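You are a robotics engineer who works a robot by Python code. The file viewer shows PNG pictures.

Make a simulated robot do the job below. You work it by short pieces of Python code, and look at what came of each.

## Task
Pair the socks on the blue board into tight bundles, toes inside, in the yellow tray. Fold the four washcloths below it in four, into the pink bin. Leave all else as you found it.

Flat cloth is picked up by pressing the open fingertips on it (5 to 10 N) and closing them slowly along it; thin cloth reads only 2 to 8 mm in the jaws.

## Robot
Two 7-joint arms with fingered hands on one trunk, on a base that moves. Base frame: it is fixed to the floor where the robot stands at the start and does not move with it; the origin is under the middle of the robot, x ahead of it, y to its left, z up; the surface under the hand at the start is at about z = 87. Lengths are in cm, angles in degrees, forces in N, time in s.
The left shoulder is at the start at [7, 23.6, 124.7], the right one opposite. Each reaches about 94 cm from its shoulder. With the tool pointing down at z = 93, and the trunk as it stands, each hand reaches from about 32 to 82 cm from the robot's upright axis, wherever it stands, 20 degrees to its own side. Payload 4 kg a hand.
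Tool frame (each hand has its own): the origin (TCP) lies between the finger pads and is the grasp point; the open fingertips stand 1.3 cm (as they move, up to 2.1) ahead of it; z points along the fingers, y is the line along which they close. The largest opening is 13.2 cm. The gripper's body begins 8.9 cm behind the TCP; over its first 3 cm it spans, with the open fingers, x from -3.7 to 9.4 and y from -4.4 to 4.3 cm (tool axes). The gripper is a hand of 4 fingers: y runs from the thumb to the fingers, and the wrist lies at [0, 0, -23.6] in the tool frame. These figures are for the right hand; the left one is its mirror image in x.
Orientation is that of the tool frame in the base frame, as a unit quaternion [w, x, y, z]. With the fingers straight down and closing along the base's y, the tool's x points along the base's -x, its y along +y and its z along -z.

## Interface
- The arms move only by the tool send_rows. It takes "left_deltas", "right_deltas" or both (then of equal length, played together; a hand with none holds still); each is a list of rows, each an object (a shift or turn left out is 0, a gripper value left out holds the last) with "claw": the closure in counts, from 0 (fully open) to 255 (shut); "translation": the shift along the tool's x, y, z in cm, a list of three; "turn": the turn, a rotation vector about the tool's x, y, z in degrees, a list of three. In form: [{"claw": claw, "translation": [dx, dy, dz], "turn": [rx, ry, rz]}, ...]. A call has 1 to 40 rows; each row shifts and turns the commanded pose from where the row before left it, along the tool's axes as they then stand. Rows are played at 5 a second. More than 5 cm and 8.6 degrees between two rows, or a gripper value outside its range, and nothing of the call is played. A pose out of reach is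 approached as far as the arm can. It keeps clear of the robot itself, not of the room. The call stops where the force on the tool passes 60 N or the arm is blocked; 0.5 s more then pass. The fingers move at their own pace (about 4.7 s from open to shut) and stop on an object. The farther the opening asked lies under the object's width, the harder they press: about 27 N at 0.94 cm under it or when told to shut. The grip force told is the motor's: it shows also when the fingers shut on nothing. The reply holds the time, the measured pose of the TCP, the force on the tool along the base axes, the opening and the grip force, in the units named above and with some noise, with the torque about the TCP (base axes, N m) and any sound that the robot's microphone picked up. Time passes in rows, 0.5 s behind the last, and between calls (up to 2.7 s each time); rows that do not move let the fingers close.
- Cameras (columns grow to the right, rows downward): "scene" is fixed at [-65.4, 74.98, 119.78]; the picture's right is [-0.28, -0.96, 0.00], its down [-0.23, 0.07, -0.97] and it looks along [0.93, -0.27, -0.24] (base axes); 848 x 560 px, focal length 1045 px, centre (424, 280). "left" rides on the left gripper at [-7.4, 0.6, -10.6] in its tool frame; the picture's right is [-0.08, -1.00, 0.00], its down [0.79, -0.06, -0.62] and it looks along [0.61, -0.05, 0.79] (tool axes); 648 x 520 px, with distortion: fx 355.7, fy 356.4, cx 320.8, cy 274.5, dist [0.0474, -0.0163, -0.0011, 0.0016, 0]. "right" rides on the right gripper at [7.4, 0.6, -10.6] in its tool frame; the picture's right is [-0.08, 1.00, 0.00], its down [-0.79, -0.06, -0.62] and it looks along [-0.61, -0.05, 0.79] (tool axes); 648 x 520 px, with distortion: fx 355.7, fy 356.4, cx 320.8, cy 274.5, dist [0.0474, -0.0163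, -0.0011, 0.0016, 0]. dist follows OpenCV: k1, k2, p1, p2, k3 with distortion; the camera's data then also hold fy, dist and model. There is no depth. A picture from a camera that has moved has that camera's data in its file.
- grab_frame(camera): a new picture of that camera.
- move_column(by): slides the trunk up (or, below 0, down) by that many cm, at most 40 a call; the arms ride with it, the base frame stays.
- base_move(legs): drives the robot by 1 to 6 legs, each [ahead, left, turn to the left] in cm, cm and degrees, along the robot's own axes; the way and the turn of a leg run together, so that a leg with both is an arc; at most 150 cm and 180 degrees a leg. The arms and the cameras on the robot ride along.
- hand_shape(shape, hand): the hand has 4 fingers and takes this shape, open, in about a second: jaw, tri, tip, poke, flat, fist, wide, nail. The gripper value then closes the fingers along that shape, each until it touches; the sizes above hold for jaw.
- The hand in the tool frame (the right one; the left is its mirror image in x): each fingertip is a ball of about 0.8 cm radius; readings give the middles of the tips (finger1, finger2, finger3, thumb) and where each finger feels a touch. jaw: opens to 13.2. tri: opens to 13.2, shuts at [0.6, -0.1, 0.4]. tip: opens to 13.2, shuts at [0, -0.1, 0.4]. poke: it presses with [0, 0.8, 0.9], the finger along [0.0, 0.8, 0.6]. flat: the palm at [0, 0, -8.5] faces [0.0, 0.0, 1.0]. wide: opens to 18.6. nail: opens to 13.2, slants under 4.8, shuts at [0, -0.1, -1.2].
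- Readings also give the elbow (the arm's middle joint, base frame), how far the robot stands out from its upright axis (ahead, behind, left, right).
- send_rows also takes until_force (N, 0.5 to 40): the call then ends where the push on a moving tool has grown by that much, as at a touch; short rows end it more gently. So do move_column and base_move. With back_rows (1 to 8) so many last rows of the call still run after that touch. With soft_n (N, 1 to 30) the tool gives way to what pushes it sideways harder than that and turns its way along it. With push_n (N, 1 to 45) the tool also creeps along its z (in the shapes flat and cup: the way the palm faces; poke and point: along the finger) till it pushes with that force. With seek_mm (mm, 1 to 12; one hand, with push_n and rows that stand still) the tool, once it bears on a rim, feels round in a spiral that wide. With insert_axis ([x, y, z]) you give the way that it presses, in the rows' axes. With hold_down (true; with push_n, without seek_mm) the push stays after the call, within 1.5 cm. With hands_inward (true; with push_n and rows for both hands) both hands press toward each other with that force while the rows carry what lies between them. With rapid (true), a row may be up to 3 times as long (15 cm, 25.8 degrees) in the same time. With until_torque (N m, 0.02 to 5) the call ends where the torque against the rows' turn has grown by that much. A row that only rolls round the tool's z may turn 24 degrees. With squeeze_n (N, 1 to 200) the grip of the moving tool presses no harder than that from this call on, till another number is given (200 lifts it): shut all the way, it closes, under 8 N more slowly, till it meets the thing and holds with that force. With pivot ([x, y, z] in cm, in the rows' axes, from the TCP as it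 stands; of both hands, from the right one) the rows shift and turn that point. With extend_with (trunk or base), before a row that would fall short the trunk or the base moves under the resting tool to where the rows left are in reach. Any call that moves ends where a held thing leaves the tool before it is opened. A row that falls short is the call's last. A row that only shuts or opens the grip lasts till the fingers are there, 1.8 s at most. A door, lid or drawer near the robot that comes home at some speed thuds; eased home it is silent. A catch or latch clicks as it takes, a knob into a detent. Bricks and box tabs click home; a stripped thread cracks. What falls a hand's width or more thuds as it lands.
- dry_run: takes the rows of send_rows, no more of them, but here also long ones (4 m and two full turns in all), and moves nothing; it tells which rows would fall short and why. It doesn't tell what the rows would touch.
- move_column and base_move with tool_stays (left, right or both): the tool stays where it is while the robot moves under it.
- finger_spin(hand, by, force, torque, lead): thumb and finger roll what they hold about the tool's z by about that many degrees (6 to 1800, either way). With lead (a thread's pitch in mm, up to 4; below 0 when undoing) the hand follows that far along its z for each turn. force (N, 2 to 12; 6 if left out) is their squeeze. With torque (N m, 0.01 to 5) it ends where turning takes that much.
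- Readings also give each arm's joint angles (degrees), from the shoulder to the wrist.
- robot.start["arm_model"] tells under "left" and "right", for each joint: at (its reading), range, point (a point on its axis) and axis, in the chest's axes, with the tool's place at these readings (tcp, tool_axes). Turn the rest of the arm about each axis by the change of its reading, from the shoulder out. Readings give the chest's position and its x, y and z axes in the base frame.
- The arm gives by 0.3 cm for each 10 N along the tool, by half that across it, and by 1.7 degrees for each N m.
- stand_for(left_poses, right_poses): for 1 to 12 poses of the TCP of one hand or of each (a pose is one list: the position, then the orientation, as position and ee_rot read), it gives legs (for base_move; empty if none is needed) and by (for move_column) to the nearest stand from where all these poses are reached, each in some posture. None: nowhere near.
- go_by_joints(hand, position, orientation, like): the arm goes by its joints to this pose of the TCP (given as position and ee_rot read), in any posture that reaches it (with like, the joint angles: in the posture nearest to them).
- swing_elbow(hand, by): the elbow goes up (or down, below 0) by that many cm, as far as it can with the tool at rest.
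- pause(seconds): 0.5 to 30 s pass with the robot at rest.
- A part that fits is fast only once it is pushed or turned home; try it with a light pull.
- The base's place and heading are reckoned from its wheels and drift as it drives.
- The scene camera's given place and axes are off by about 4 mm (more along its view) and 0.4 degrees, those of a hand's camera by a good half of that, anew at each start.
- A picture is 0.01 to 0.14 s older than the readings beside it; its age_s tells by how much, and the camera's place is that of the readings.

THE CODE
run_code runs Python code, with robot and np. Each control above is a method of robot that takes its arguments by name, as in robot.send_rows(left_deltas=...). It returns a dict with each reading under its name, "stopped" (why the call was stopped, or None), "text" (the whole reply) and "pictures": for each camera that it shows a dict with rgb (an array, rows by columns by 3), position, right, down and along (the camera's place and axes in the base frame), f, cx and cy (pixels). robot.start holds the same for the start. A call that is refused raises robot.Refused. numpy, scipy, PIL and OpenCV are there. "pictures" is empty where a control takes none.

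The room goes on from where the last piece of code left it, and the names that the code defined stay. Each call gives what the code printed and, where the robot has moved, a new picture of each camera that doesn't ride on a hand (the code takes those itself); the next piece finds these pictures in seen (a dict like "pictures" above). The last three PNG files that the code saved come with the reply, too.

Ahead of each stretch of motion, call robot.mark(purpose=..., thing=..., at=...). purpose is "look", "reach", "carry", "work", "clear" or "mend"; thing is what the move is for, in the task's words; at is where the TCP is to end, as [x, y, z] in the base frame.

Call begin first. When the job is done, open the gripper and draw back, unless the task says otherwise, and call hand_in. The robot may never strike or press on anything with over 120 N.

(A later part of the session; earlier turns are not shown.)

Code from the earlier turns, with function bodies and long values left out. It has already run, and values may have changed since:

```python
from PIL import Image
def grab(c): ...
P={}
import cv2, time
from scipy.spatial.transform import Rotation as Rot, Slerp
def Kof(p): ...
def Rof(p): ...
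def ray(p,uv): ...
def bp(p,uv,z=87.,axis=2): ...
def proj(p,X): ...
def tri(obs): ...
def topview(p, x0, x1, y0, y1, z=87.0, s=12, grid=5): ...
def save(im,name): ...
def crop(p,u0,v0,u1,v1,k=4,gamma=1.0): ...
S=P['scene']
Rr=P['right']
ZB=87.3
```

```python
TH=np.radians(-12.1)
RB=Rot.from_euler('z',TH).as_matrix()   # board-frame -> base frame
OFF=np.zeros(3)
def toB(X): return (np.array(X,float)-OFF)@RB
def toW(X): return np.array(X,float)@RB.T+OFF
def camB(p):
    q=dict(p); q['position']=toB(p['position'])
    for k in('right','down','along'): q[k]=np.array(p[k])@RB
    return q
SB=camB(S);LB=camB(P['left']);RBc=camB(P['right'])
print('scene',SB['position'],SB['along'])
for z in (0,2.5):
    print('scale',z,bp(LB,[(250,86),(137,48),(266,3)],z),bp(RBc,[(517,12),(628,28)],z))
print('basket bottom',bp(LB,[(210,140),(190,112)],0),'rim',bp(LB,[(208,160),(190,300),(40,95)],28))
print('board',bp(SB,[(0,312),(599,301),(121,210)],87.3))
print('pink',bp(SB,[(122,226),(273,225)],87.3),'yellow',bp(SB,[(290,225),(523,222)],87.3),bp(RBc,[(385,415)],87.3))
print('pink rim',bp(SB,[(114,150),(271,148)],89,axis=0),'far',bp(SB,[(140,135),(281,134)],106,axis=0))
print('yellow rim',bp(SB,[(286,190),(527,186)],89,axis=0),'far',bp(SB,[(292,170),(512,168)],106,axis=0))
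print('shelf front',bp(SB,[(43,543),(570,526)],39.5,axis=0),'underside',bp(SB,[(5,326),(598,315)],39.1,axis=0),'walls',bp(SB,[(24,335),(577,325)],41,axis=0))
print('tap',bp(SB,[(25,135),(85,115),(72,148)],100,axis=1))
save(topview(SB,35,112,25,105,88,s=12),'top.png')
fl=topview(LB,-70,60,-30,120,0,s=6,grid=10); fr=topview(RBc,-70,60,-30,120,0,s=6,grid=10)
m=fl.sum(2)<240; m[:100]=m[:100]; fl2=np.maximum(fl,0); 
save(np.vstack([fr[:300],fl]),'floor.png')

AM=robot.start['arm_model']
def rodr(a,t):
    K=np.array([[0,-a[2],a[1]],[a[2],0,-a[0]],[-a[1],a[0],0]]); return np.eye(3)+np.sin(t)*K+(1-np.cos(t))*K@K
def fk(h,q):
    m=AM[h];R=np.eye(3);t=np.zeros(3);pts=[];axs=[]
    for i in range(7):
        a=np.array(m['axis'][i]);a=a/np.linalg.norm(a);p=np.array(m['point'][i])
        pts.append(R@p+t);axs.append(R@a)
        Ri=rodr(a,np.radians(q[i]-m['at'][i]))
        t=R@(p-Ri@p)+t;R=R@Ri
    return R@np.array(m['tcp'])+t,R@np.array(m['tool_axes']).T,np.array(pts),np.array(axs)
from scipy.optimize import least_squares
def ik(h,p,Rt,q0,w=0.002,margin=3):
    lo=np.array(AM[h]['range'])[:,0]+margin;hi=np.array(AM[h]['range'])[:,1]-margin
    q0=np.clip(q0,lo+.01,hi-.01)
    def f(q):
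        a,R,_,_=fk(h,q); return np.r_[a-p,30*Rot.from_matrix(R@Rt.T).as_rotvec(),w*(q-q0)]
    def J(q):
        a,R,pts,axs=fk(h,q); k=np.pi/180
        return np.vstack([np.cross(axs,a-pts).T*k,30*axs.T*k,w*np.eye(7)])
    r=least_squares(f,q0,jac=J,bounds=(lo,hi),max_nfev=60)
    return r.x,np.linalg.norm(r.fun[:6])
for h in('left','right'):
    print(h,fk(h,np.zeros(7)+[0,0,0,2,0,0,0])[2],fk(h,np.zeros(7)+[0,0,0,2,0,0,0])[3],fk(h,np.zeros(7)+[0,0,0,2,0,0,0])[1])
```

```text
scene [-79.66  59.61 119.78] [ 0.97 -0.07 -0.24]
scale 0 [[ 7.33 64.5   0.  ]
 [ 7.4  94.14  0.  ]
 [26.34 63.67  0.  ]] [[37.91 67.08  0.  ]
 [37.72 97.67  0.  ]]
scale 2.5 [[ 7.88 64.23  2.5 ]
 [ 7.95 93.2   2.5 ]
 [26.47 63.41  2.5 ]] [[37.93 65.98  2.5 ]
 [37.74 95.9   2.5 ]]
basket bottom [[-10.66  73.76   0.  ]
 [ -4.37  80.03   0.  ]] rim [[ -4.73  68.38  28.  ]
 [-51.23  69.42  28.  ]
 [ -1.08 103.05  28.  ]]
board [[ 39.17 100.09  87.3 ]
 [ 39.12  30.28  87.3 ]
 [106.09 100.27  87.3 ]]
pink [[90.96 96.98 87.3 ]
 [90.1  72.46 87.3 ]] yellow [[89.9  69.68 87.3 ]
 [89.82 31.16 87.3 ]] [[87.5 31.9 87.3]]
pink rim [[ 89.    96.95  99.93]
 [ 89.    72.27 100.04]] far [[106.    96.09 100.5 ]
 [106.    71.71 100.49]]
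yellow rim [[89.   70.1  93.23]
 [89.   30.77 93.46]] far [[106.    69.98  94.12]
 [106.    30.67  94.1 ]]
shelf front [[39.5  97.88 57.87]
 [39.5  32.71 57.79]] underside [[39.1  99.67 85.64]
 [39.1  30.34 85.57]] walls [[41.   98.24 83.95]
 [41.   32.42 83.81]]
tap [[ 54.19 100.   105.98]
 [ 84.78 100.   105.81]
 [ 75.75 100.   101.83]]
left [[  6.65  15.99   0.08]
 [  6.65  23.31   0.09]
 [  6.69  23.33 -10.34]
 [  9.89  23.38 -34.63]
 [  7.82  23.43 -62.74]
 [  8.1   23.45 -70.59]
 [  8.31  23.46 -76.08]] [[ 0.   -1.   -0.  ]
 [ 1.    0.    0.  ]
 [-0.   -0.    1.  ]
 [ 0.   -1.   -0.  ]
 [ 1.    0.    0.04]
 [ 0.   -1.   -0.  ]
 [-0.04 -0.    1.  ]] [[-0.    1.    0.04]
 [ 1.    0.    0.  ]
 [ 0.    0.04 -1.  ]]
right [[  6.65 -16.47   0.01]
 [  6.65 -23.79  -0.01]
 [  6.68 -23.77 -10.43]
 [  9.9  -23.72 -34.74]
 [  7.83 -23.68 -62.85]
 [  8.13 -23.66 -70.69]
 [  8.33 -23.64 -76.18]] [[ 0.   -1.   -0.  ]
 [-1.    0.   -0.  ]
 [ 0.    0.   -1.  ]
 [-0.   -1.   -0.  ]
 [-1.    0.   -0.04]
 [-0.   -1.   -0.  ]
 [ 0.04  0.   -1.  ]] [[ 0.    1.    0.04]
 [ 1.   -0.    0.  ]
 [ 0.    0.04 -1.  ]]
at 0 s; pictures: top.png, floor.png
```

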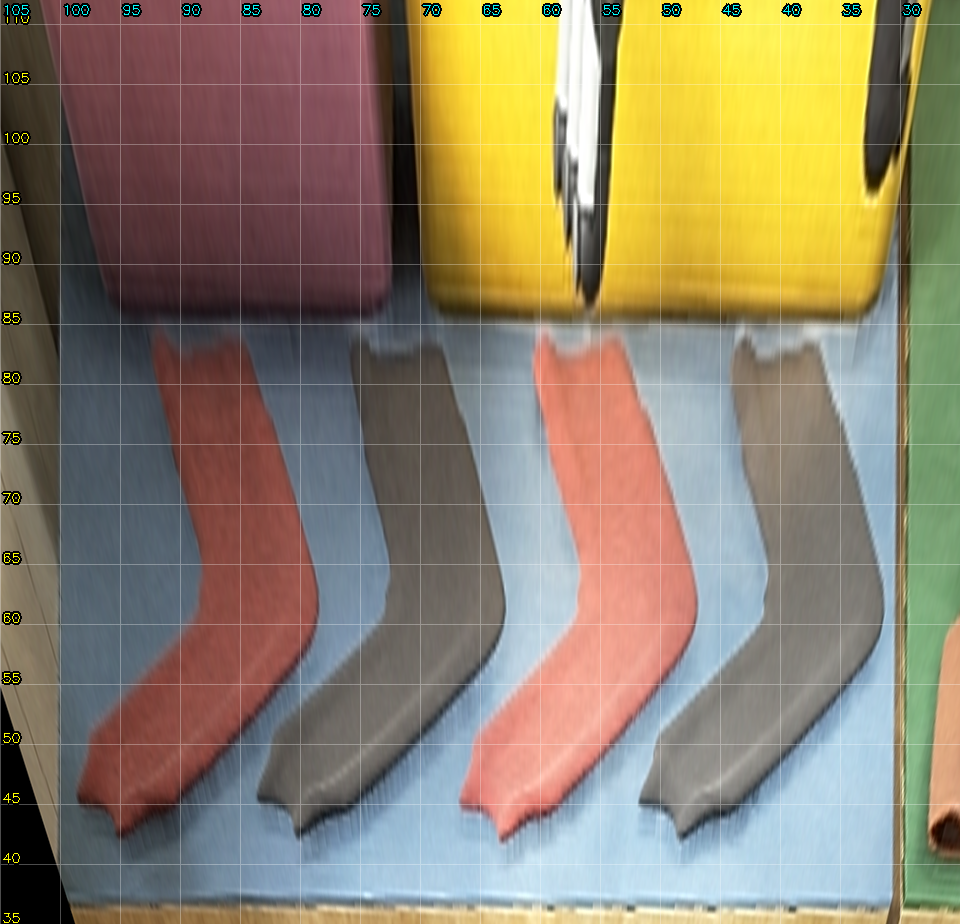

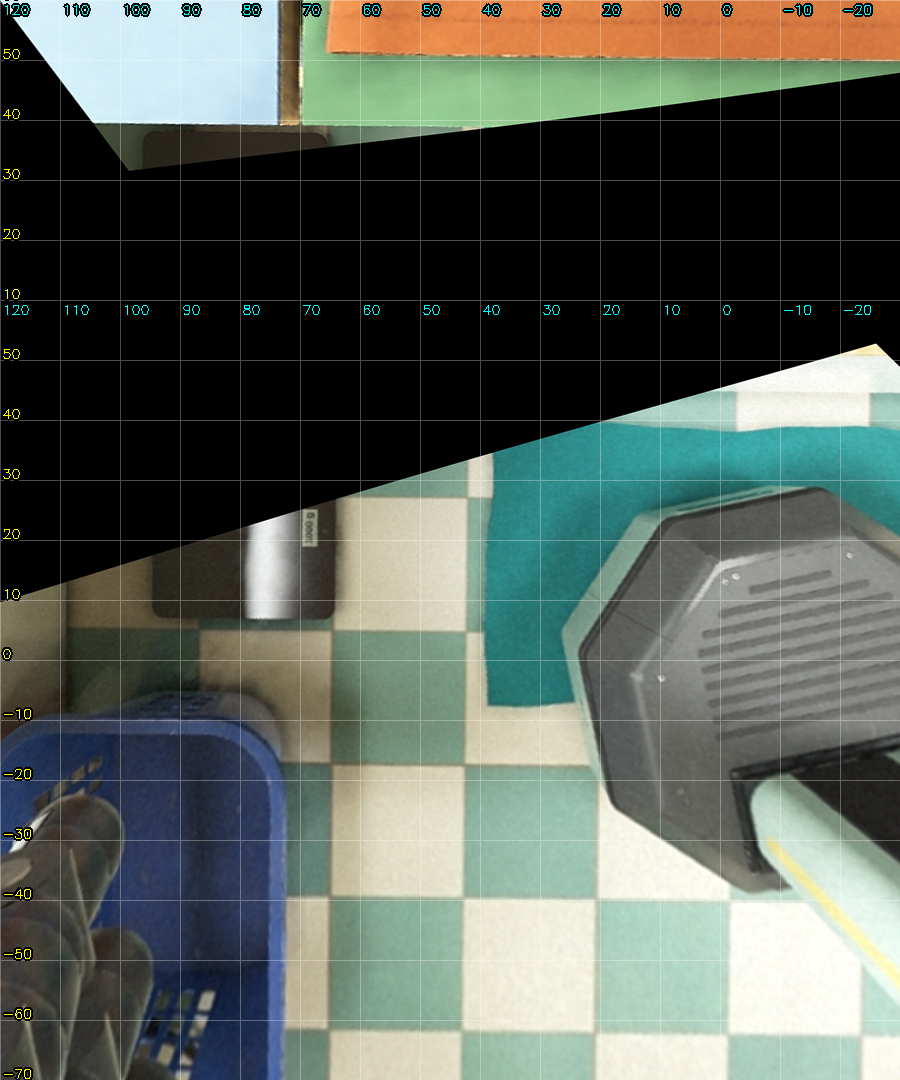

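```python
def Rz(a): return Rot.from_euler('z',a,degrees=True).as_matrix()
def orient(yaw,tilt=0,tdir=0):
    # tool down, tool y (thumb->fingers) along azimuth yaw; then the fingers lean by tilt toward azimuth tdir
    y=np.array([np.cos(np.radians(yaw)),np.sin(np.radians(yaw)),0]);z=np.array([0,0,-1.]);R=np.c_[np.cross(y,z),y,z]
    d=np.array([np.cos(np.radians(tdir)),np.sin(np.radians(tdir)),0]);ax=np.cross(z,d)
    return rodr(ax,np.radians(tilt))@R
rng=np.random.default_rng(0)
def ikB(h,p,R,stand,q0=None,n=8):
    # stand=(U,V,heading,chest z)
    C=Rz(stand[2]);c=np.array([stand[0],stand[1],stand[3]])+C@[0.3,0.2,0]
    pl=C.T@(np.array(p)-c);Rl=C.T@R
    out=[]
    rg=np.array(AM[h]['range'])
    seeds=[np.array(q0)] if q0 is not None else []
    seeds+=[rg[:,0]+(rg[:,1]-rg[:,0])*rng.uniform(.15,.85,7) for _ in range(n)]
    for s in seeds:
        q,e=ik(h,pl,Rl,s)
        el=C@fk(h,q)[2][3]+c
        out.append((e,q,el))
    return out
def best(h,p,R,stand,q0=None,n=8):
    o=ikB(h,p,R,stand,q0,n); rg=np.array(AM[h]['range'])
    def sc(t):
        m=np.minimum(t[1]-rg[:,0],rg[:,1]-t[1]); return t[0]*100+np.sum(np.exp(-m/15))
    return min(o,key=sc)
for hd in (25,35,45):
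  for cz in (118,125):
    st=(12.5,32.5,hd,cz); print('---',st)
    for nm,h,p,R in [('toe1 fingers in','left',(49,92.5,88),orient(-42)),('toe1 f out','left',(49,92.5,88),orient(138)),('toe4 in','left',(49,45,88),orient(-42)),('toe4 out','left',(49,45,88),orient(138)),
        ('cuff1 t25 far','right',(76,87,88),orient(13,25,80)),('cuff1 t35 far','right',(76,87,88),orient(13,35,80)),('cuff1 t25 near','right',(76,87,88),orient(193,25,80)),('cuff2 t0','right',(76,71,88),orient(13,0,80)),('cuff4','right',(76,39,88),orient(13)),('cuff4 near','right',(76,39,88),orient(193))]:
        e,q,el=best(h,p,R,st,n=6); print(nm,round(e,1),q.round(0),el.round(0))
```

```text
--- (12.5, 32.5, 25, 118)
toe1 fingers in 0.0 [ 104.   49. -111.   79.  -81.   11.   52.] [ 21.  89. 123.]
toe1 f out 0.0 [ 104.   49. -111.   79.  -81.   11. -128.] [ 21.  89. 123.]
toe4 in 11.2 [   4.   -4.  -41.  123.    0. -112.  -26.] [15. 55. 84.]
toe4 out 0.0 [ 110.    4. -107.  113.  -68.   12.  -48.] [ 39.  70. 129.]
cuff1 t25 far 7.8 [  95.  -20. -142.   29.  -19.   35. -169.] [ 52.  40. 119.]
cuff1 t35 far 5.1 [  89.  -20. -122.   21.  -31.   26.  169.] [ 51.  40. 116.]
cuff1 t25 near 7.7 [  95.  -20. -141.   29.  -20.   35.   10.] [ 52.  40. 119.]
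cuff2 t0 3.8 [ 78. -20.  -5.  12. -32. -86.  64.] [ 53.  39. 114.]
cuff4 0.0 [ 101.   30. -106.   80.  -81.   11.  151.] [ 63.  14. 123.]
cuff4 near 2.4 [118. -20. 144.  81.  54.  33.  45.] [ 52.  36. 132.]
--- (12.5, 32.5, 25, 125)
toe1 fingers in 0.0 [ 88.  49. -97.  74. -81.   1.  48.] [ 21.  89. 124.]
toe1 f out 0.0 [  96.   48. -112.   77.  -74.    8. -128.] [ 22.  89. 127.]
toe4 in 0.0 [  99.    3. -110.  109.  -69.    2.  128.] [ 41.  70. 130.]
toe4 out 0.0 [  89.    5. -100.  107.  -81.   -4.  -55.] [ 40.  71. 124.]
cuff1 t25 far 8.6 [  89.  -20. -144.   28.  -16.   31. -169.] [ 52.  40. 122.]
cuff1 t35 far 6.0 [  82.  -20. -125.   20.  -26.   23.  169.] [ 51.  40. 119.]
cuff1 t25 near 8.6 [  88.  -20. -140.   27.  -20.   30.    6.] [ 52.  40. 122.]
cuff2 t0 4.1 [ 70. -20. -10.  15. -25. -81.  59.] [ 52.  39. 117.]
cuff4 0.0 [ 89.  30. -98.  76. -81.   1. 148.] [ 64.  14. 124.]
cuff4 near 0.0 [  99.   28. -117.   79.  -69.   12.  -26.] [ 63.  15. 129.]
--- (12.5, 32.5, 35, 118)
toe1 fingers in 0.0 [ 109.   28. -129.   70.  -68.   26.   55.] [ 22.  85. 127.]
toe1 f out 0.0 [116. -13. 144.  75.  49.  36. -50.] [ 34.  69. 131.]
toe4 in 0.0 [ 99.  -5. -96. 102. -81.   8. 120.] [ 36.  70. 123.]
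toe4 out 0.0 [ 99.  -5. -96. 102. -81.   8. -60.] [ 36.  70. 123.]
cuff1 t25 far 2.6 [ 77. -20.   7.  10.  -2. -63.  40.] [ 52.  45. 114.]
cuff1 t35 far 0.2 [ 75. -20.  15.  10.   0. -56.  32.] [ 52.  45. 113.]
cuff1 t25 near 3.4 [  90.  -18. -144.   15.  -29.   44.    5.] [ 51.  46. 116.]
cuff2 t0 0.0 [ 74. -13.  -2.  21. -24. -96.  58.] [ 55.  43. 112.]
cuff4 0.0 [ 104.   47. -109.   92.  -81.    9.  156.] [ 66.  13. 123.]
cuff4 near 0.0 [ 124.   36. -144.   97.  -55.   23.  -14.] [ 64.  16. 132.]
--- (12.5, 32.5, 35, 125)
toe1 fingers in 0.0 [  98.   28. -121.   66.  -68.   18.   52.] [ 23.  86. 128.]
toe1 f out 0.0 [  88.   31.  -98.   60.  -81.    3. -137.] [ 22.  86. 124.]
toe4 in 0.0 [ 89.  -6. -99.  98. -81.  -2. 117.] [ 37.  70. 124.]
toe4 out 6.1 [   9.  -10.  -48.  107.    0. -112.  152.] [15. 53. 92.]
cuff1 t25 far 3.6 [ 71. -20.   6.  10.   0. -57.  37.] [ 51.  45. 117.]
cuff1 t35 far 1.9 [  84.  -14. -144.   19.  -15.   32. -169.] [ 53.  44. 119.]
cuff1 t25 near 3.6 [  71.  -20.    6.   10.   -0.  -57. -143.] [ 51.  45. 117.]
cuff2 t0 0.1 [ 73. -15.  -5.  10.   1. -84.  37.] [ 53.  44. 118.]
cuff4 0.0 [ 88.  47. -98.  88. -81.  -1. 153.] [ 66.  13. 124.]
cuff4 near 0.0 [ 88.  47. -98.  88. -81.  -1. -27.] [ 66.  13. 124.]
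--- (12.5, 32.5, 45, 118)
toe1 fingers in 0.0 [  98.   10. -112.   45.  -81.   20.   38.] [ 23.  81. 122.]
toe1 f out 0.0 [ 107.    8. -134.   56.  -63.   37. -127.] [ 23.  80. 126.]
toe4 in 9.7 [  12.  -18.  -54.  104.    0. -112.  -31.] [16. 51. 87.]
toe4 out 9.7 [  12.  -18.  -54.  104.    0. -112.  149.] [16. 51. 87.]
cuff1 t25 far 0.0 [ 73. -16.  17.  21.  27. -69.  10.] [ 52.  50. 111.]
cuff1 t35 far 0.0 [ 72.   4. -31.  28. -56. -39. 108.] [ 59.  44. 110.]
cuff1 t25 near 0.0 [  73.   -6.   -0.   20.  -29.  -68. -113.] [ 55.  47. 111.]
cuff2 t0 0.0 [  57.   -4.   -6.   54.    8. -111.   31.] [ 54.  44. 102.]
cuff4 6.4 [ -38.  144.    9.  116.  -38.   16. -169.] [ 62.  21. 139.]
cuff4 near 0.0 [ 111.   63. -116.  102.  -81.    8.  -21.] [ 68.  12. 123.]
--- (12.5, 32.5, 45, 125)
toe1 fingers in 0.0 [  88.    9. -102.   37.  -81.    8.   32.] [ 24.  80. 123.]
toe1 f out 0.0 [ 103.    6. -144.   56.  -48.   38. -118.] [ 24.  79. 130.]
toe4 in 5.2 [  12.  -17.  -54.   99.    0. -112.  -31.] [15. 51. 94.]
toe4 out 0.0 [ 89. -17. -99.  89. -81.  -1. -71.] [ 33.  68. 124.]
cuff1 t25 far 0.1 [ 71. -10.  10.  11.   0. -60.  36.] [ 54.  48. 117.]
cuff1 t35 far 0.0 [ 58.  -3.  -4.  33. -33. -56.  71.] [ 55.  44. 110.]
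cuff1 t25 near 0.1 [  71.  -10.    8.   11.   -2.  -61. -141.] [ 54.  48. 117.]
cuff2 t0 0.0 [  53.   -4.   -4.   49.    3. -103.   35.] [ 53.  44. 107.]
cuff4 0.0 [ 88.  64. -98.  98. -81.  -2. 156.] [ 68.  12. 124.]
cuff4 near 0.0 [ 88.  64. -98.  98. -81.  -2. -24.] [ 68.  12. 124.]
at 0 s; pictures: none, as the robot has not moved
```

```python
ST={'r':robot.start}
def upd(r,show=True):
    ST['r']=r
    if show:
        s=f"t={r['t']:.1f} stopped={r['stopped']}"
        for h in('left','right'):
            p,R=pose(h)
            s+=f"\n {h}: p={p} z={R[:,2]} y={R[:,1]} F={np.array(r[h+'_wrist_force'])@RB} w={r[h+'_gripper_width']} g={r[h+'_grasp_force']} q={np.round(r[h+'_joint angles'])} el={toB(r[h+'_elbow']).round(0)}"
        print(s)
        known=set(robot.start.keys())
        ex={k:v for k,v in r.items() if k not in known}
        if ex: print(' extra',ex)
    return r
def q2R(q): return Rot.from_quat([q[1],q[2],q[3],q[0]]).as_matrix()
def R2q(R):
    x=Rot.from_matrix(R).as_quat(); return [float(x[3]),float(x[0]),float(x[1]),float(x[2])]
def pose(h):
    r=ST['r']; return toB(r[h+'_position']),RB.T@q2R(r[h+'_ee_rot'])
def mark(purpose,thing,at): robot.mark(purpose=purpose,thing=thing,at=[float(v) for v in toW(at)])
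def G(c): return camB(grab(c))
def stand():
    r=ST['r'];x,y,hd=r['robot x, y, heading'];b=toB([x,y,0]);return (b[0],b[1],hd-np.degrees(TH),r['chest position'][2])
tw=toW([13,33,0]); print(tw)
mark('reach','socks on the blue board',[45,70,106])
r=robot.base_move(legs=[[float(tw[0]-0.09),float(tw[1]-0.06),0],[0,0,28]])
upd(r); print(r['text']); print(stand())
Lc=G('left');Rc=G('right')
save(Rc['rgb'],'r.png');save(Lc['rgb'],'l.png')
save(topview(Rc,35,112,25,105,87.8,s=12),'top.png')
```

```text
[19.63 29.54  0.  ]
t=3.8 stopped=None
 left: p=[ 11.83  89.11 101.25] z=[ 0.01 -0.   -1.  ] y=[-0.65  0.76 -0.01] F=[-0.27 -0.16  0.  ] w=13.18 g=0.1 q=[   1.  128.  -12.  131.  -55.   22. -136.] el=[-12.  79. 146.]
 right: p=[ 46.03  69.36 106.08] z=[ 0.  0. -1.] y=[-0.64  0.77  0.  ] F=[ 0.26 -0.25  0.4 ] w=13.18 g=0.0 q=[ 124.   -0. -110.   92.  -68.   33.   92.] el=[ 54.  41. 143.]
t: 3.8
left_position: [30.25, 84.65, 101.25]
left_ee_rot: [0.003, -0.243, 0.97, -0.004]
left_wrist_force: [-0.3, -0.1, 0.0]
left_ft_torque: [0.01, -0.05, 0.01]
left_gripper_width: 13.18
left_grasp_force: 0.1
left_shape: jaw
left_fingertips: [[-2.32, 7.36, 0.49], [0.01, 7.44, 0.57], [2.32, 7.36, 0.55], [-0.08, -7.61, 0.39]]
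left_joint angles: [1.0, 128.4, -12.1, 131.2, -55.3, 21.8, -136.4]
left_elbow: [4.31, 79.39, 145.8]
right_position: [59.55, 58.17, 106.08]
right_ee_rot: [0.002, -0.241, 0.971, 0.001]
right_wrist_force: [0.2, -0.3, 0.4]
right_ft_torque: [0.06, 0.03, 0.0]
right_gripper_width: 13.18
right_grasp_force: 0.0
right_shape: jaw
right_fingertips: [[2.33, 7.41, 0.42], [0.0, 7.39, 0.49], [-2.28, 7.38, 0.56], [-0.02, -7.5, 0.37]]
right_joint angles: [124.1, -0.4, -110.2, 91.6, -68.3, 33.0, 92.5]
right_elbow: [61.49, 28.9, 143.32]
trunk travel left (down, up): [-72.6, 21.4]
robot x, y, heading: [19.71, 29.4, 27.9]
stands out: [53.0, 29.0, 60.0, 30.0]
chest position: [20.09, 30.01, 124.68]
chest axes: [[0.8822, 0.4708, -0.0031], [-0.4708, 0.8822, -0.0012], [0.0021, 0.0025, 1.0]]
(np.float64(13.10932184713977), np.float64(32.878409035537345), np.float64(40.0), 124.68)
at 4 s; pictures: scene, r.png, l.png, top.png
```

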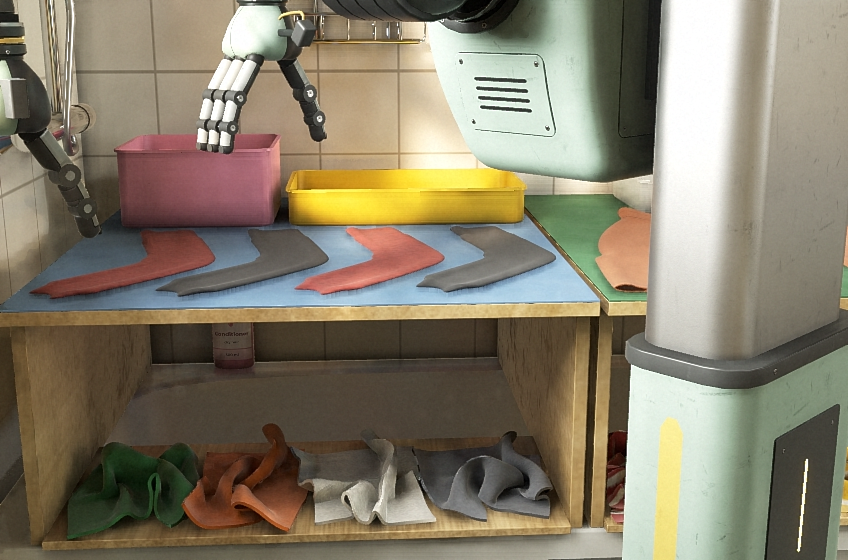

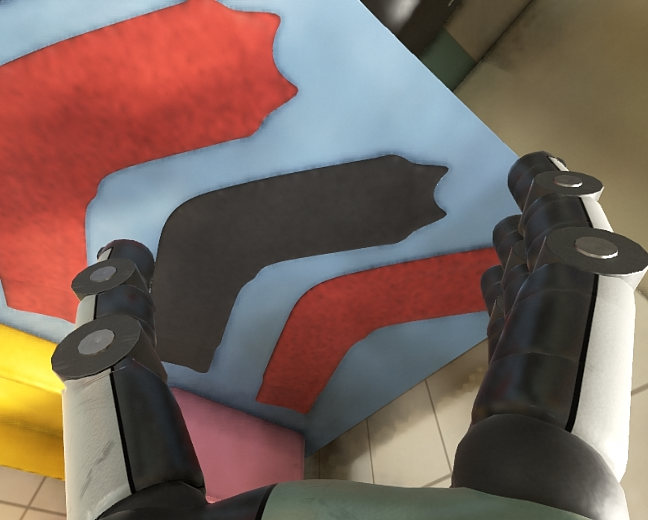

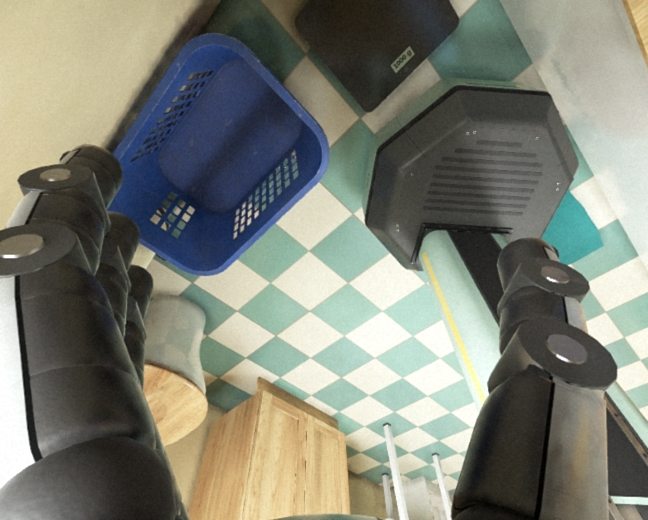

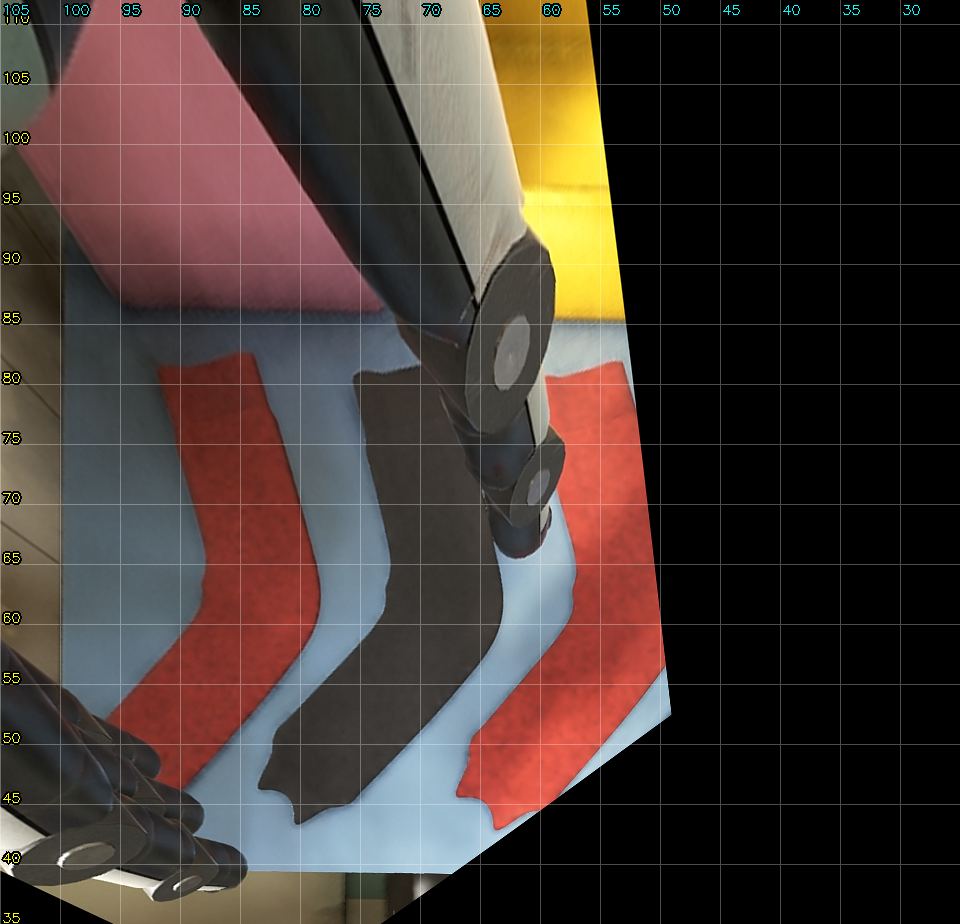

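```python
S1=G('scene')
for nm,a,b in [('g2 ear L',(157,290),(446,214)),('g2 ear R',(180,295.5),(447,167)),('r3 ear L',(295,288.5),(297,91)),('r3 ear R',(322,294),(279,15))]:
    print(nm,tri([(S1,a),(Rc,b)]))
from scipy.interpolate import PchipInterpolator, CubicSpline, CubicHermiteSpline
def claw(w): return float(np.clip(255*(1-w/13.2),0,255))
CL={'left':0.,'right':0.}
def dense(h,keys,n,start=None,ease=True):
    """keys: list of (s, p, R or None, claw or None), s in (0,1]; smooth path from the present pose"""
    p0,R0=start or pose(h)
    ss=[0];ps=[p0];Rs=[R0];cs=[CL[h]]
    for s,p,R,c in keys:
        ss.append(s);ps.append(np.array(p,float) if p is not None else ps[-1]);Rs.append(R if R is not None else Rs[-1]);cs.append(c if c is not None else cs[-1])
    ss=np.array(ss,float)/ss[-1]
    t=np.arange(1,n+1)/n
    if ease: t=0.45*t+0.55*(0.5-0.5*np.cos(np.pi*t))
    t=np.clip(t,0,1)
    Pp=PchipInterpolator(ss,np.array(ps))(t)
    RR=Slerp(ss,Rot.from_matrix(Rs))(t).as_matrix()
    cc=np.interp(t,ss,cs)
    return [(Pp[i],RR[i],cc[i]) for i in range(n)]
def to_rows(h,path,start=None):
    p,R=start or pose(h);rows=[]
    for p1,R1,c in path:
        d=R.T@(p1-p);rv=Rot.from_matrix(R.T@R1).as_rotvec(degrees=True)
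        row={'translation':[float(v) for v in d],'turn':[float(v) for v in rv]}
        if c is not None: row['claw']=int(round(c))
        rows.append(row);p,R=p1,R1
    return rows
def okrows(rows,v,w): return all(np.linalg.norm(r['translation'])<=v and np.linalg.norm(r['turn'])<=w for r in rows)
def plan(left=None,right=None,n=None,v=4.0,w=8.2,ease=True,nmin=2):
    for m in ([n] if n else range(nmin,81)):
        out={}
        for h,k in(('left',left),('right',right)):
            if k: out[h+'_deltas']=to_rows(h,dense(h,k,m,ease=ease))
        if n or all(okrows(r,v,w) for r in out.values()): return out
    raise Exception('too long')
def dry(pl):
    r=robot.dry_run(**pl); print('n',len(list(pl.values())[0]),r['text']); return r
def send(pl,show=True,**kw):
    n=len(list(pl.values())[0])
    for i in range(0,n,40):
        part={k:v[i:i+40] for k,v in pl.items()}
        r=robot.send_rows(**part,**kw)
        for k,v in part.items():
            cs=[x['claw'] for x in v if 'claw' in x]
            if cs: CL[k.split('_')[0]]=cs[-1]
        if r['stopped']: break
    return upd(r,show)
def u(az): return np.array([np.cos(np.radians(az)),np.sin(np.radians(az)),0])
Z=np.array([0,0,1.])
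gL=np.array([50.6,76.1,0]);gR=np.array([74.2,70.3,0])
RL=orient(137);RR_=orient(193.5,8,70)
pl=plan(left=[(0.55,[36,82,101],None,None),(1,gL+2.2*u(137)+93*Z,RL,claw(5))],right=[(0.55,[66,68,102],orient(170,5,70),None),(1,gR+2.2*u(13.5)+93*Z,RR_,claw(5))])
pl=plan(left=[(0.55,[36,82,101],orient(134),claw(8.5)),(1,gL+2.2*u(137)+93*Z,RL,claw(5))],right=[(0.55,[66,68,102],orient(168,5,70),claw(8.5)),(1,gR+2.2*u(13.5)+93*Z,RR_,claw(5))])
dry(pl)
```

```text
g2 ear L (array([46.35, 83.54, 87.76]), [0.0003565877423443943, 0.0003565877423822016])
g2 ear R (array([43.32, 80.27, 87.79]), [0.018995826737892196, 0.018995826737896158])
r3 ear L (array([45.78, 66.85, 87.8 ]), [0.16018938038039468, 0.16018938038040534])
r3 ear R (array([42.81, 63.5 , 87.8 ]), [0.1841483994053814, 0.1841483994053541])
n 14 left hand would fall short: row 10, 11, 12, 13, 14 (row 10: joint 1, 2 at its end (1 is at the shoulder); short by 1.2 cm and 0.0 degrees; the last pose is in reach with the trunk moved by 15.0 cm; with extend_with the robot looks for a place from which the rows are in reach)
left fingertips at the last pose, as now bent (base frame): [[61.7, 72.9, 92.6], [59.8, 71.6, 92.6], [57.9, 70.3, 92.6], [68.4, 59.3, 92.7]]
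right fingertips at the last pose, as now bent (base frame): [[82.1, 50.8, 91.8], [82.1, 53.1, 92.1], [82.0, 55.4, 92.3], [96.9, 53.4, 93.3]]
at 4 s; pictures: scene
```

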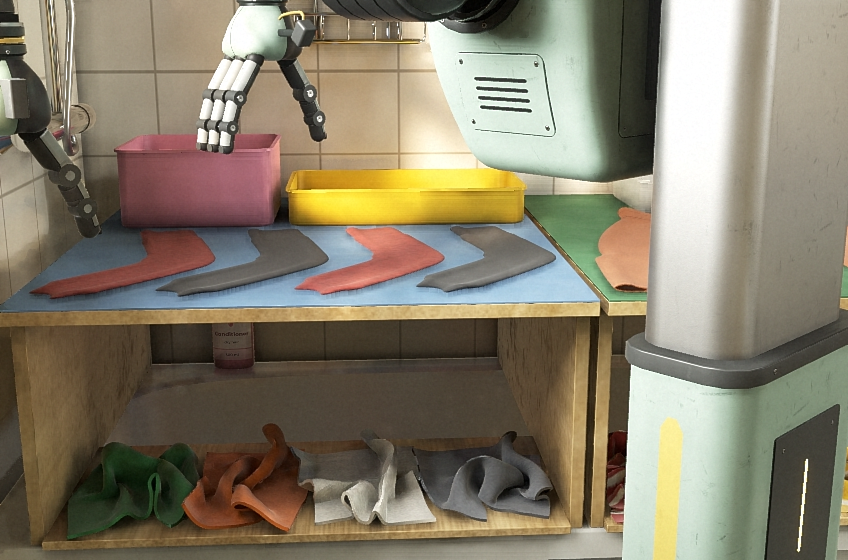

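```python
st=stand()
for nm,h,p,R in [('L pick','left',gL+89*Z,RL),('L hover','left',gL+96*Z,RL),('L mid','left',gL+[0,-20,102],RL),('L over','left',gL+[0,-39,100],orient(137,10,-40)),('L put','left',gL+[0,-32.5,90],RL),('L put t10','left',gL+[0,-32.5,90],orient(137,10,-43)),
                 ('R pick','right',gR+89*Z,RR_),('R pick0','right',gR+89*Z,orient(193.5)),('R mid','right',gR+[0,-20,102],RR_),('R put','right',gR+[0,-32.5,90],orient(193.5))]:
    o=ikB(h,p,R,st,None,14)
    o=[x for x in o if x[0]<0.2]
    print(nm)
    for e,q,el in sorted(o,key=lambda x:-x[2][2])[::2]: print('   ',q.round(0),el.round(0))
```

```text
L pick
    [ 117.    5. -144.   91.  -38.   26.  -88.] [ 27.  77. 138.]
    [ 106.   14. -125.   87.  -59.   17. -100.] [ 25.  81. 133.]
    [  91.   19.  -99.   82.  -81.    2. -110.] [ 24.  84. 125.]
L hover
    [ 121.   11. -135.   92.  -51.   29.  -93.] [ 24.  78. 141.]
    [ 102.   19. -104.   86.  -81.   12. -107.] [ 23.  83. 131.]
    [ 102.   19. -104.   86.  -81.   12. -107.] [ 23.  83. 131.]
L mid
    [ 150.  -19. -144.  106.   -5.   39.  -46.] [ 26.  57. 152.]
    [ 127.   -2. -117.  103.  -54.   31.  -67.] [ 27.  71. 145.]
    [110.   3. -97.  99. -81.  19. -77.] [ 30.  75. 136.]
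L over
    [ 134.  -19. -111.  106.  -36.   22.  -40.] [ 31.  60. 146.]
L put
    [ 113.  -20. -116.   97.  -54.   18.  -56.] [ 35.  63. 136.]
    [ 102.  -16. -106.   94.  -69.   10.  -63.] [ 36.  66. 131.]
L put t10
    [  99.   -8. -106.  103.  -63.    1.  -62.] [ 34.  71. 130.]
    [ 84.  -6. -91. 100. -81. -10. -68.] [ 34.  72. 121.]
R pick
    [ 105.    3. -144.   58.  -40.   34.    5.] [ 60.  41. 131.]
    [ 61. -15.  -9.  36.  81. -92. 144.] [ 51.  46. 111.]
    [ 61. -15.  -9.  36.  81. -92. 144.] [ 51.  46. 111.]
    [  52.   -9.  -18.   52.   58. -102.  169.] [ 51.  43. 106.]
    [  49.  -10.    7.   58.  -40. -103. -112.] [ 51.  42. 105.]
R pick0
    [  95.   -7. -144.   32.  -59.   47.  -13.] [ 56.  46. 126.]
    [ 94. -15. 144.  29.  62.  47.  92.] [ 55.  47. 125.]
    [ 73. -18.   3.  13.  69. -82. 154.] [ 52.  48. 118.]
    [  63.  -13.  -16.   32.   59. -100.  167.] [ 52.  46. 112.]
    [  58.   -9.    6.   42.  -45. -104. -104.] [ 54.  43. 109.]
R mid
    [-49. 144.  40. 100. -55.  24.  -3.] [ 64.  20. 142.]
    [ 109.   45. -104.   96.  -81.   11.  -13.] [ 67.  18. 133.]
    [ 109.   45. -104.   96.  -81.   11.  -13.] [ 67.  18. 133.]
    [ 109.   45. -104.   96.  -81.   11.  -13.] [ 67.  18. 133.]
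R put
    [123. -11. 144. 108.  38.  18.  27.] [ 54.  43. 141.]
    [123. -11. 144. 108.  38.  18.  27.] [ 54.  43. 141.]
    [119. -15. 138. 107.  45.  17.  30.] [ 53.  45. 139.]
    [-60. 130.  39. 105. -60.  11. -14.] [ 67.  14. 135.]
at 4 s; pictures: none, as the robot has not moved
```

```python
mark('reach','grey sock (cuff end)',gR+2.2*u(13.5)+93*Z)
pl=plan(right=[(0.55,[64,68,102],orient(168,5,70),claw(8.5)),(1,gR+2.2*u(13.5)+93*Z,RR_,claw(5))])
send(pl)
def joints(h,p,R,like=None):
    kw={} if like is None else {'like':[float(x) for x in like]}
    return upd(robot.go_by_joints(hand=h,position=[float(x) for x in toW(p)],orientation=R2q(RB@R),**kw))
mark('reach','grey sock (toe end)',gL+2.2*u(137)+97*Z)
r=joints('left',gL+2.2*u(137)+97*Z,RL,[112,14,-122,89,-62,21,-98])
print(r['right_fingertips'])
Lc=G('left');Rc=G('right')
save(np.hstack([Lc['rgb'],Rc['rgb']]),'h.png')
save(np.hstack([topview(Lc,35,90,45,100,87.9,s=12),topview(Rc,35,90,45,100,87.9,s=12)]),'top.png')
```

```text
t=7.1 stopped=None
 left: p=[ 11.75  89.14 101.25] z=[ 0.01 -0.01 -1.  ] y=[-0.65  0.76 -0.01] F=[-0.15 -0.24  0.3 ] w=13.18 g=0.1 q=[   1.  128.  -12.  131.  -55.   22. -137.] el=[-13.  79. 146.]
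 right: p=[76.25 70.75 93.13] z=[ 0.05  0.13 -0.99] y=[-0.97 -0.23 -0.08] F=[-0.01 -0.41  0.1 ] w=4.9 g=0.1 q=[ 102.    6. -127.   50.  -60.   29.  -13.] el=[ 61.  41. 130.]
 extra {"right joints allow a turn about the tool's z of": [210.0, -170.0]}
t=12.7 stopped=None
 left: p=[49.02 77.59 97.  ] z=[ 0.  0. -1.] y=[-0.73  0.68  0.  ] F=[-0.2  -0.04  0.1 ] w=13.21 g=0.1 q=[ 115.   19. -122.   94.  -66.   22. -100.] el=[ 22.  82. 138.]
 right: p=[76.32 70.71 93.11] z=[ 0.05  0.13 -0.99] y=[-0.97 -0.23 -0.08] F=[ 0.02 -0.1   0.6 ] w=4.93 g=0.1 q=[ 102.    7. -127.   51.  -60.   29.  -13.] el=[ 61.  41. 130.]
[[2.35, 3.29, 0.46], [0.03, 3.27, 0.48], [-2.34, 3.35, 0.48], [-0.06, -3.39, 0.31]]
at 13 s; pictures: scene, h.png, top.png
```

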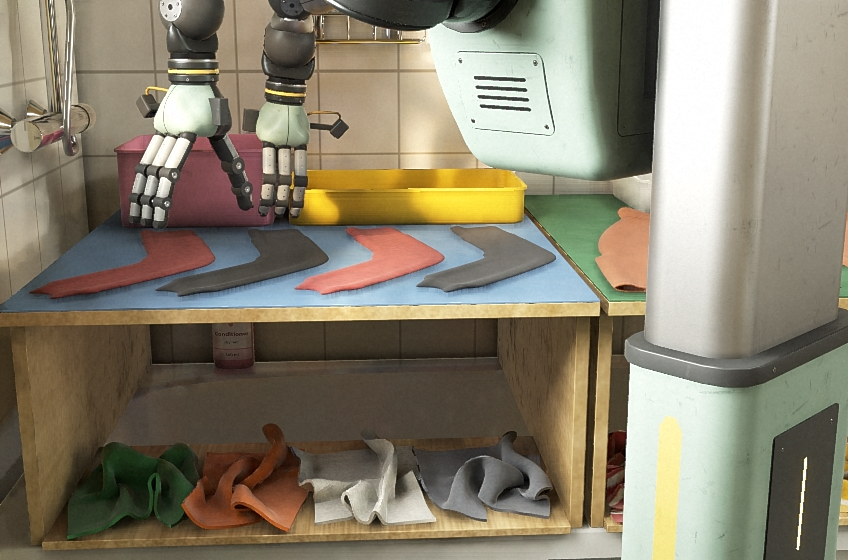

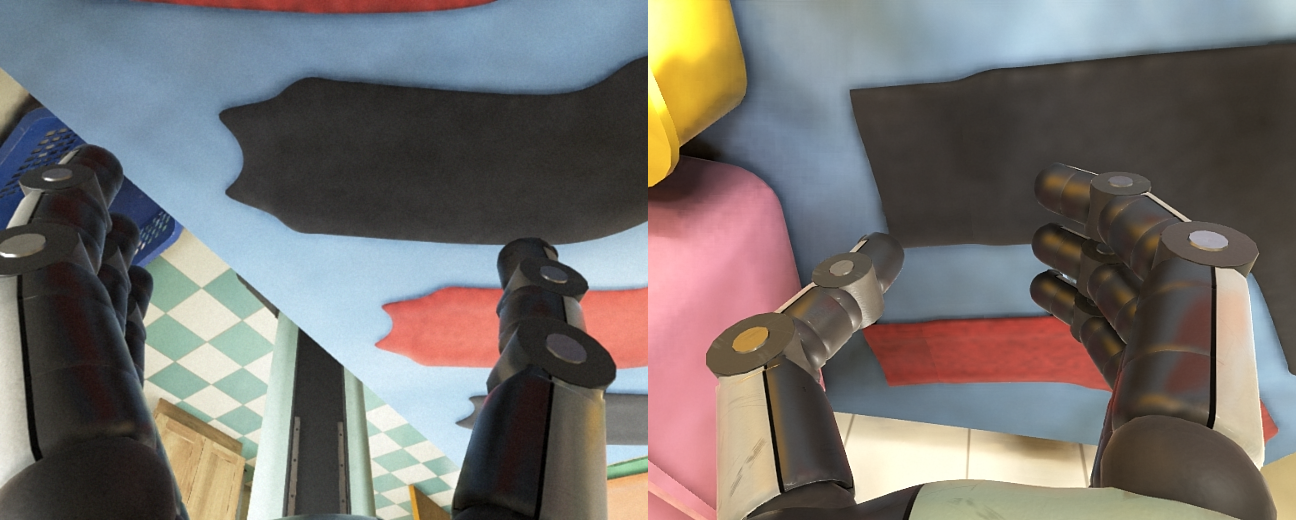

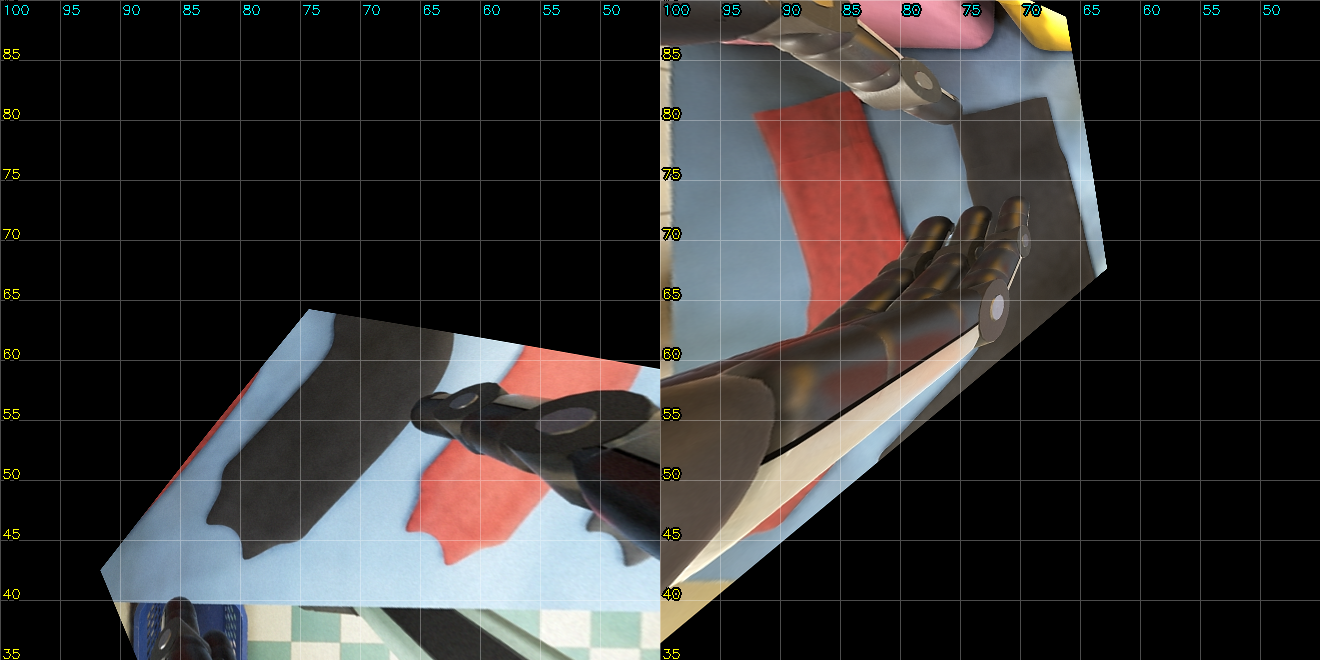

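```python
gL=np.array([51.0,75.2,0]);gR=np.array([73.8,70.2,0])
RR_=orient(193.5,4,103.5)
mark('reach','grey sock',gL+89.5*Z)
pl=plan(left=[(0.6,gL+2.4*u(137)+92.5*Z,RL,claw(6.5)),(1,gL+2.4*u(137)+89.9*Z,RL,claw(5))],right=[(0.6,gR+2.4*u(13.5)+91.5*Z,RR_,claw(5)),(1,gR+2.4*u(13.5)+89.9*Z,RR_,claw(5))],n=13)
dry(pl)
r=send(pl)
r=send({'left_deltas':[{}]*4,'right_deltas':[{}]*4},push_n=6)
print(r['text'])
Lc=G('left');Rc=G('right')
save(np.hstack([Lc['rgb'],Rc['rgb']]),'h.png')
```

```text
n 13 every row is in reach
left fingertips at the last pose, as now bent (base frame): [[61.9, 72.2, 89.4], [60.0, 70.9, 89.4], [58.1, 69.6, 89.4], [68.6, 58.6, 89.5]]
right fingertips at the last pose, as now bent (base frame): [[86.0, 51.0, 89.3], [85.9, 53.3, 89.4], [85.9, 55.5, 89.6], [92.6, 53.4, 89.6]]
t=16.4 stopped=None
 left: p=[49.21 76.84 89.93] z=[-0.  0. -1.] y=[-0.73  0.68  0.  ] F=[-0.1  -0.02  0.4 ] w=4.99 g=0.1 q=[ 108.   17. -123.   92.  -61.   16.  -99.] el=[ 23.  83. 133.]
 right: p=[76.08 70.79 89.92] z=[-0.02  0.07 -1.  ] y=[-0.97 -0.23 -0.  ] F=[ 0.34 -0.64  0.2 ] w=4.93 g=0.2 q=[  97.   -1. -135.   36.  -60.   41.  -17.] el=[ 58.  44. 127.]
 extra {"left joints allow a turn about the tool's z of": [80.0, -280.0], "right joints allow a turn about the tool's z of": [200.0, -170.0]}
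t=17.7 stopped=None
 left: p=[49.19 76.84 89.06] z=[ 0.  0. -1.] y=[-0.73  0.68  0.  ] F=[-0.29 -0.06  0.4 ] w=4.99 g=0.0 q=[ 107.   17. -124.   92.  -61.   15.  -99.] el=[ 24.  83. 133.]
 right: p=[76.06 70.88 89.11] z=[-0.02  0.07 -1.  ] y=[-0.97 -0.23  0.  ] F=[ 0.64 -0.58  3.4 ] w=4.93 g=0.1 q=[  96.   -2. -136.   34.  -60.   42.  -17.] el=[ 58.  45. 126.]
 extra {'left_mean force': [-0.24, 0.03, 0.26], 'right_mean force': [0.3, -0.45, 1.0], "left joints allow a turn about the tool's z of": [80.0, -280.0], "right joints allow a turn about the tool's z of": [200.0, -170.0]}
t: 17.7
left_position: [64.2, 64.82, 89.06]
left_ee_rot: [0.001, -0.301, 0.954, 0.001]
left_wrist_force: [-0.3, 0.0, 0.4]
left_mean force: [-0.24, 0.03, 0.26]
left_ft_torque: [0.0, -0.06, 0.0]
left_gripper_width: 4.99
left_grasp_force: 0.0
left_shape: jaw
left_fingertips: [[-2.34, 3.32, 0.48], [-0.04, 3.27, 0.51], [2.37, 3.27, 0.57], [-0.01, -3.38, 0.27]]
left_joint angles: [106.7, 16.9, -123.7, 91.6, -60.9, 14.9, -99.2]
left_elbow: [40.5, 75.99, 132.9]
right_position: [89.23, 53.36, 89.11]
right_ee_rot: [-0.024, 0.715, -0.698, -0.025]
right_wrist_force: [0.5, -0.7, 3.4]
right_mean force: [0.3, -0.45, 1.0]
right_ft_torque: [-0.01, 0.16, 0.02]
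right_gripper_width: 4.93
right_grasp_force: 0.1
right_shape: jaw
right_fingertips: [[2.29, 3.22, 0.51], [0.03, 3.27, 0.48], [-2.34, 3.35, 0.48], [-0.06, -3.39, 0.31]]
right_joint angles: [95.6, -2.1, -136.0, 34.1, -59.6, 41.6, -16.6]
right_elbow: [66.1, 31.61, 125.86]
left joints allow a turn about the tool's z of: [80.0, -280.0]
right joints allow a turn about the tool's z of: [200.0, -170.0]
trunk travel left (down, up): [-72.6, 21.4]
robot x, y, heading: [19.71, 29.41, 27.9]
stands out: [79.0, 29.0, 39.0, 30.0]
chest position: [20.29, 29.97, 124.74]
chest axes: [[0.8823, 0.4707, -0.0043], [-0.4707, 0.8823, -0.0003], [0.0036, 0.0023, 1.0]]
at 18 s; pictures: scene, h.png
```

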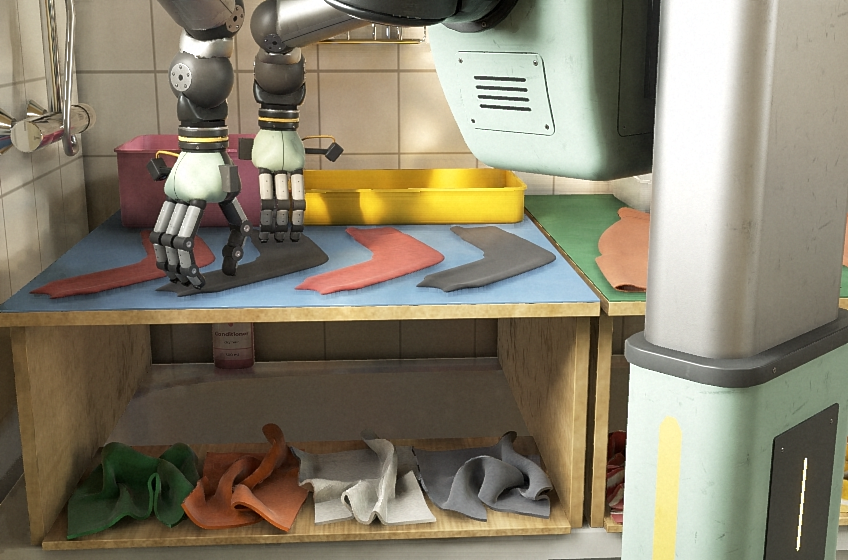

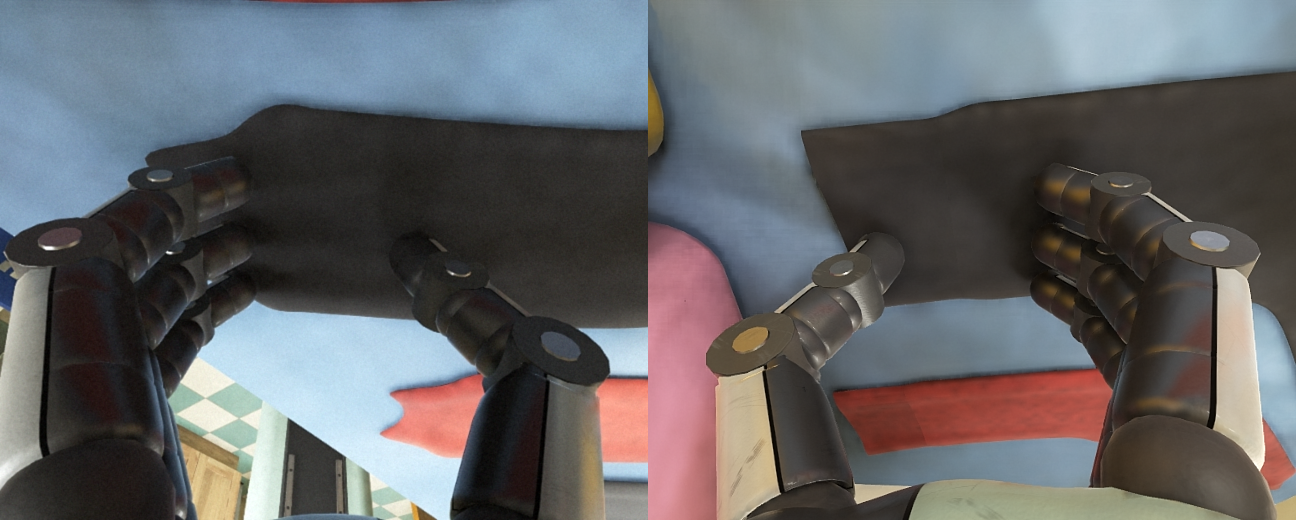

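```python
def pinch_rows(w0,shift_y,nwait=4,n=11,wend=0):
    rows=[{} for _ in range(nwait)]
    for i in range(1,n+1):
        rows.append({'claw':int(round(claw(w0+(wend-w0)*i/n))),'translation':[0,shift_y/n,0]})
    return rows+[{}]*2
mark('work','grey sock: pinch it up',gL+89*Z)
r=send({'left_deltas':pinch_rows(5,-2.2),'right_deltas':pinch_rows(5,2.2)},push_n=6)
print(r['left_fingertips'],r['right_fingertips'])
def hands(name='h.png',g=0.75):
    global Lc,Rc
    Lc=G('left');Rc=G('right')
    save((255*(np.hstack([Lc['rgb'],Rc['rgb']])/255.)**g).astype(np.uint8),name)
hands()
```

```text
t=21.6 stopped=None
 left: p=[50.83 75.28 88.63] z=[-0.  0. -1.] y=[-0.73  0.68  0.  ] F=[-0.68  1.29  7.4 ] w=0.09 g=26.9 q=[ 105.   14. -123.   89.  -61.   15.  -98.] el=[ 25.  82. 132.]
 right: p=[73.99 70.29 88.92] z=[-0.01  0.07 -1.  ] y=[-0.97 -0.23 -0.  ] F=[2.05 0.44 7.8 ] w=0.06 g=27.0 q=[  98.    3. -129.   45.  -61.   33.  -14.] el=[ 60.  43. 127.]
 extra {'left_mean force': [-0.53, 1.33, 6.63], 'right_mean force': [1.63, -0.24, 6.9], "left joints allow a turn about the tool's z of": [80.0, -280.0], "right joints allow a turn about the tool's z of": [220.0, -170.0]}
[[-2.27, -0.04, 0.11], [0.02, 1.28, 0.48], [2.32, -0.37, -0.1], [-0.01, 0.41, -0.33]] [[2.3, -0.48, -0.12], [-0.01, 1.17, 0.52], [-2.3, -0.4, 0.05], [-0.08, 0.46, -0.4]]
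at 22 s; pictures: scene, h.png
```

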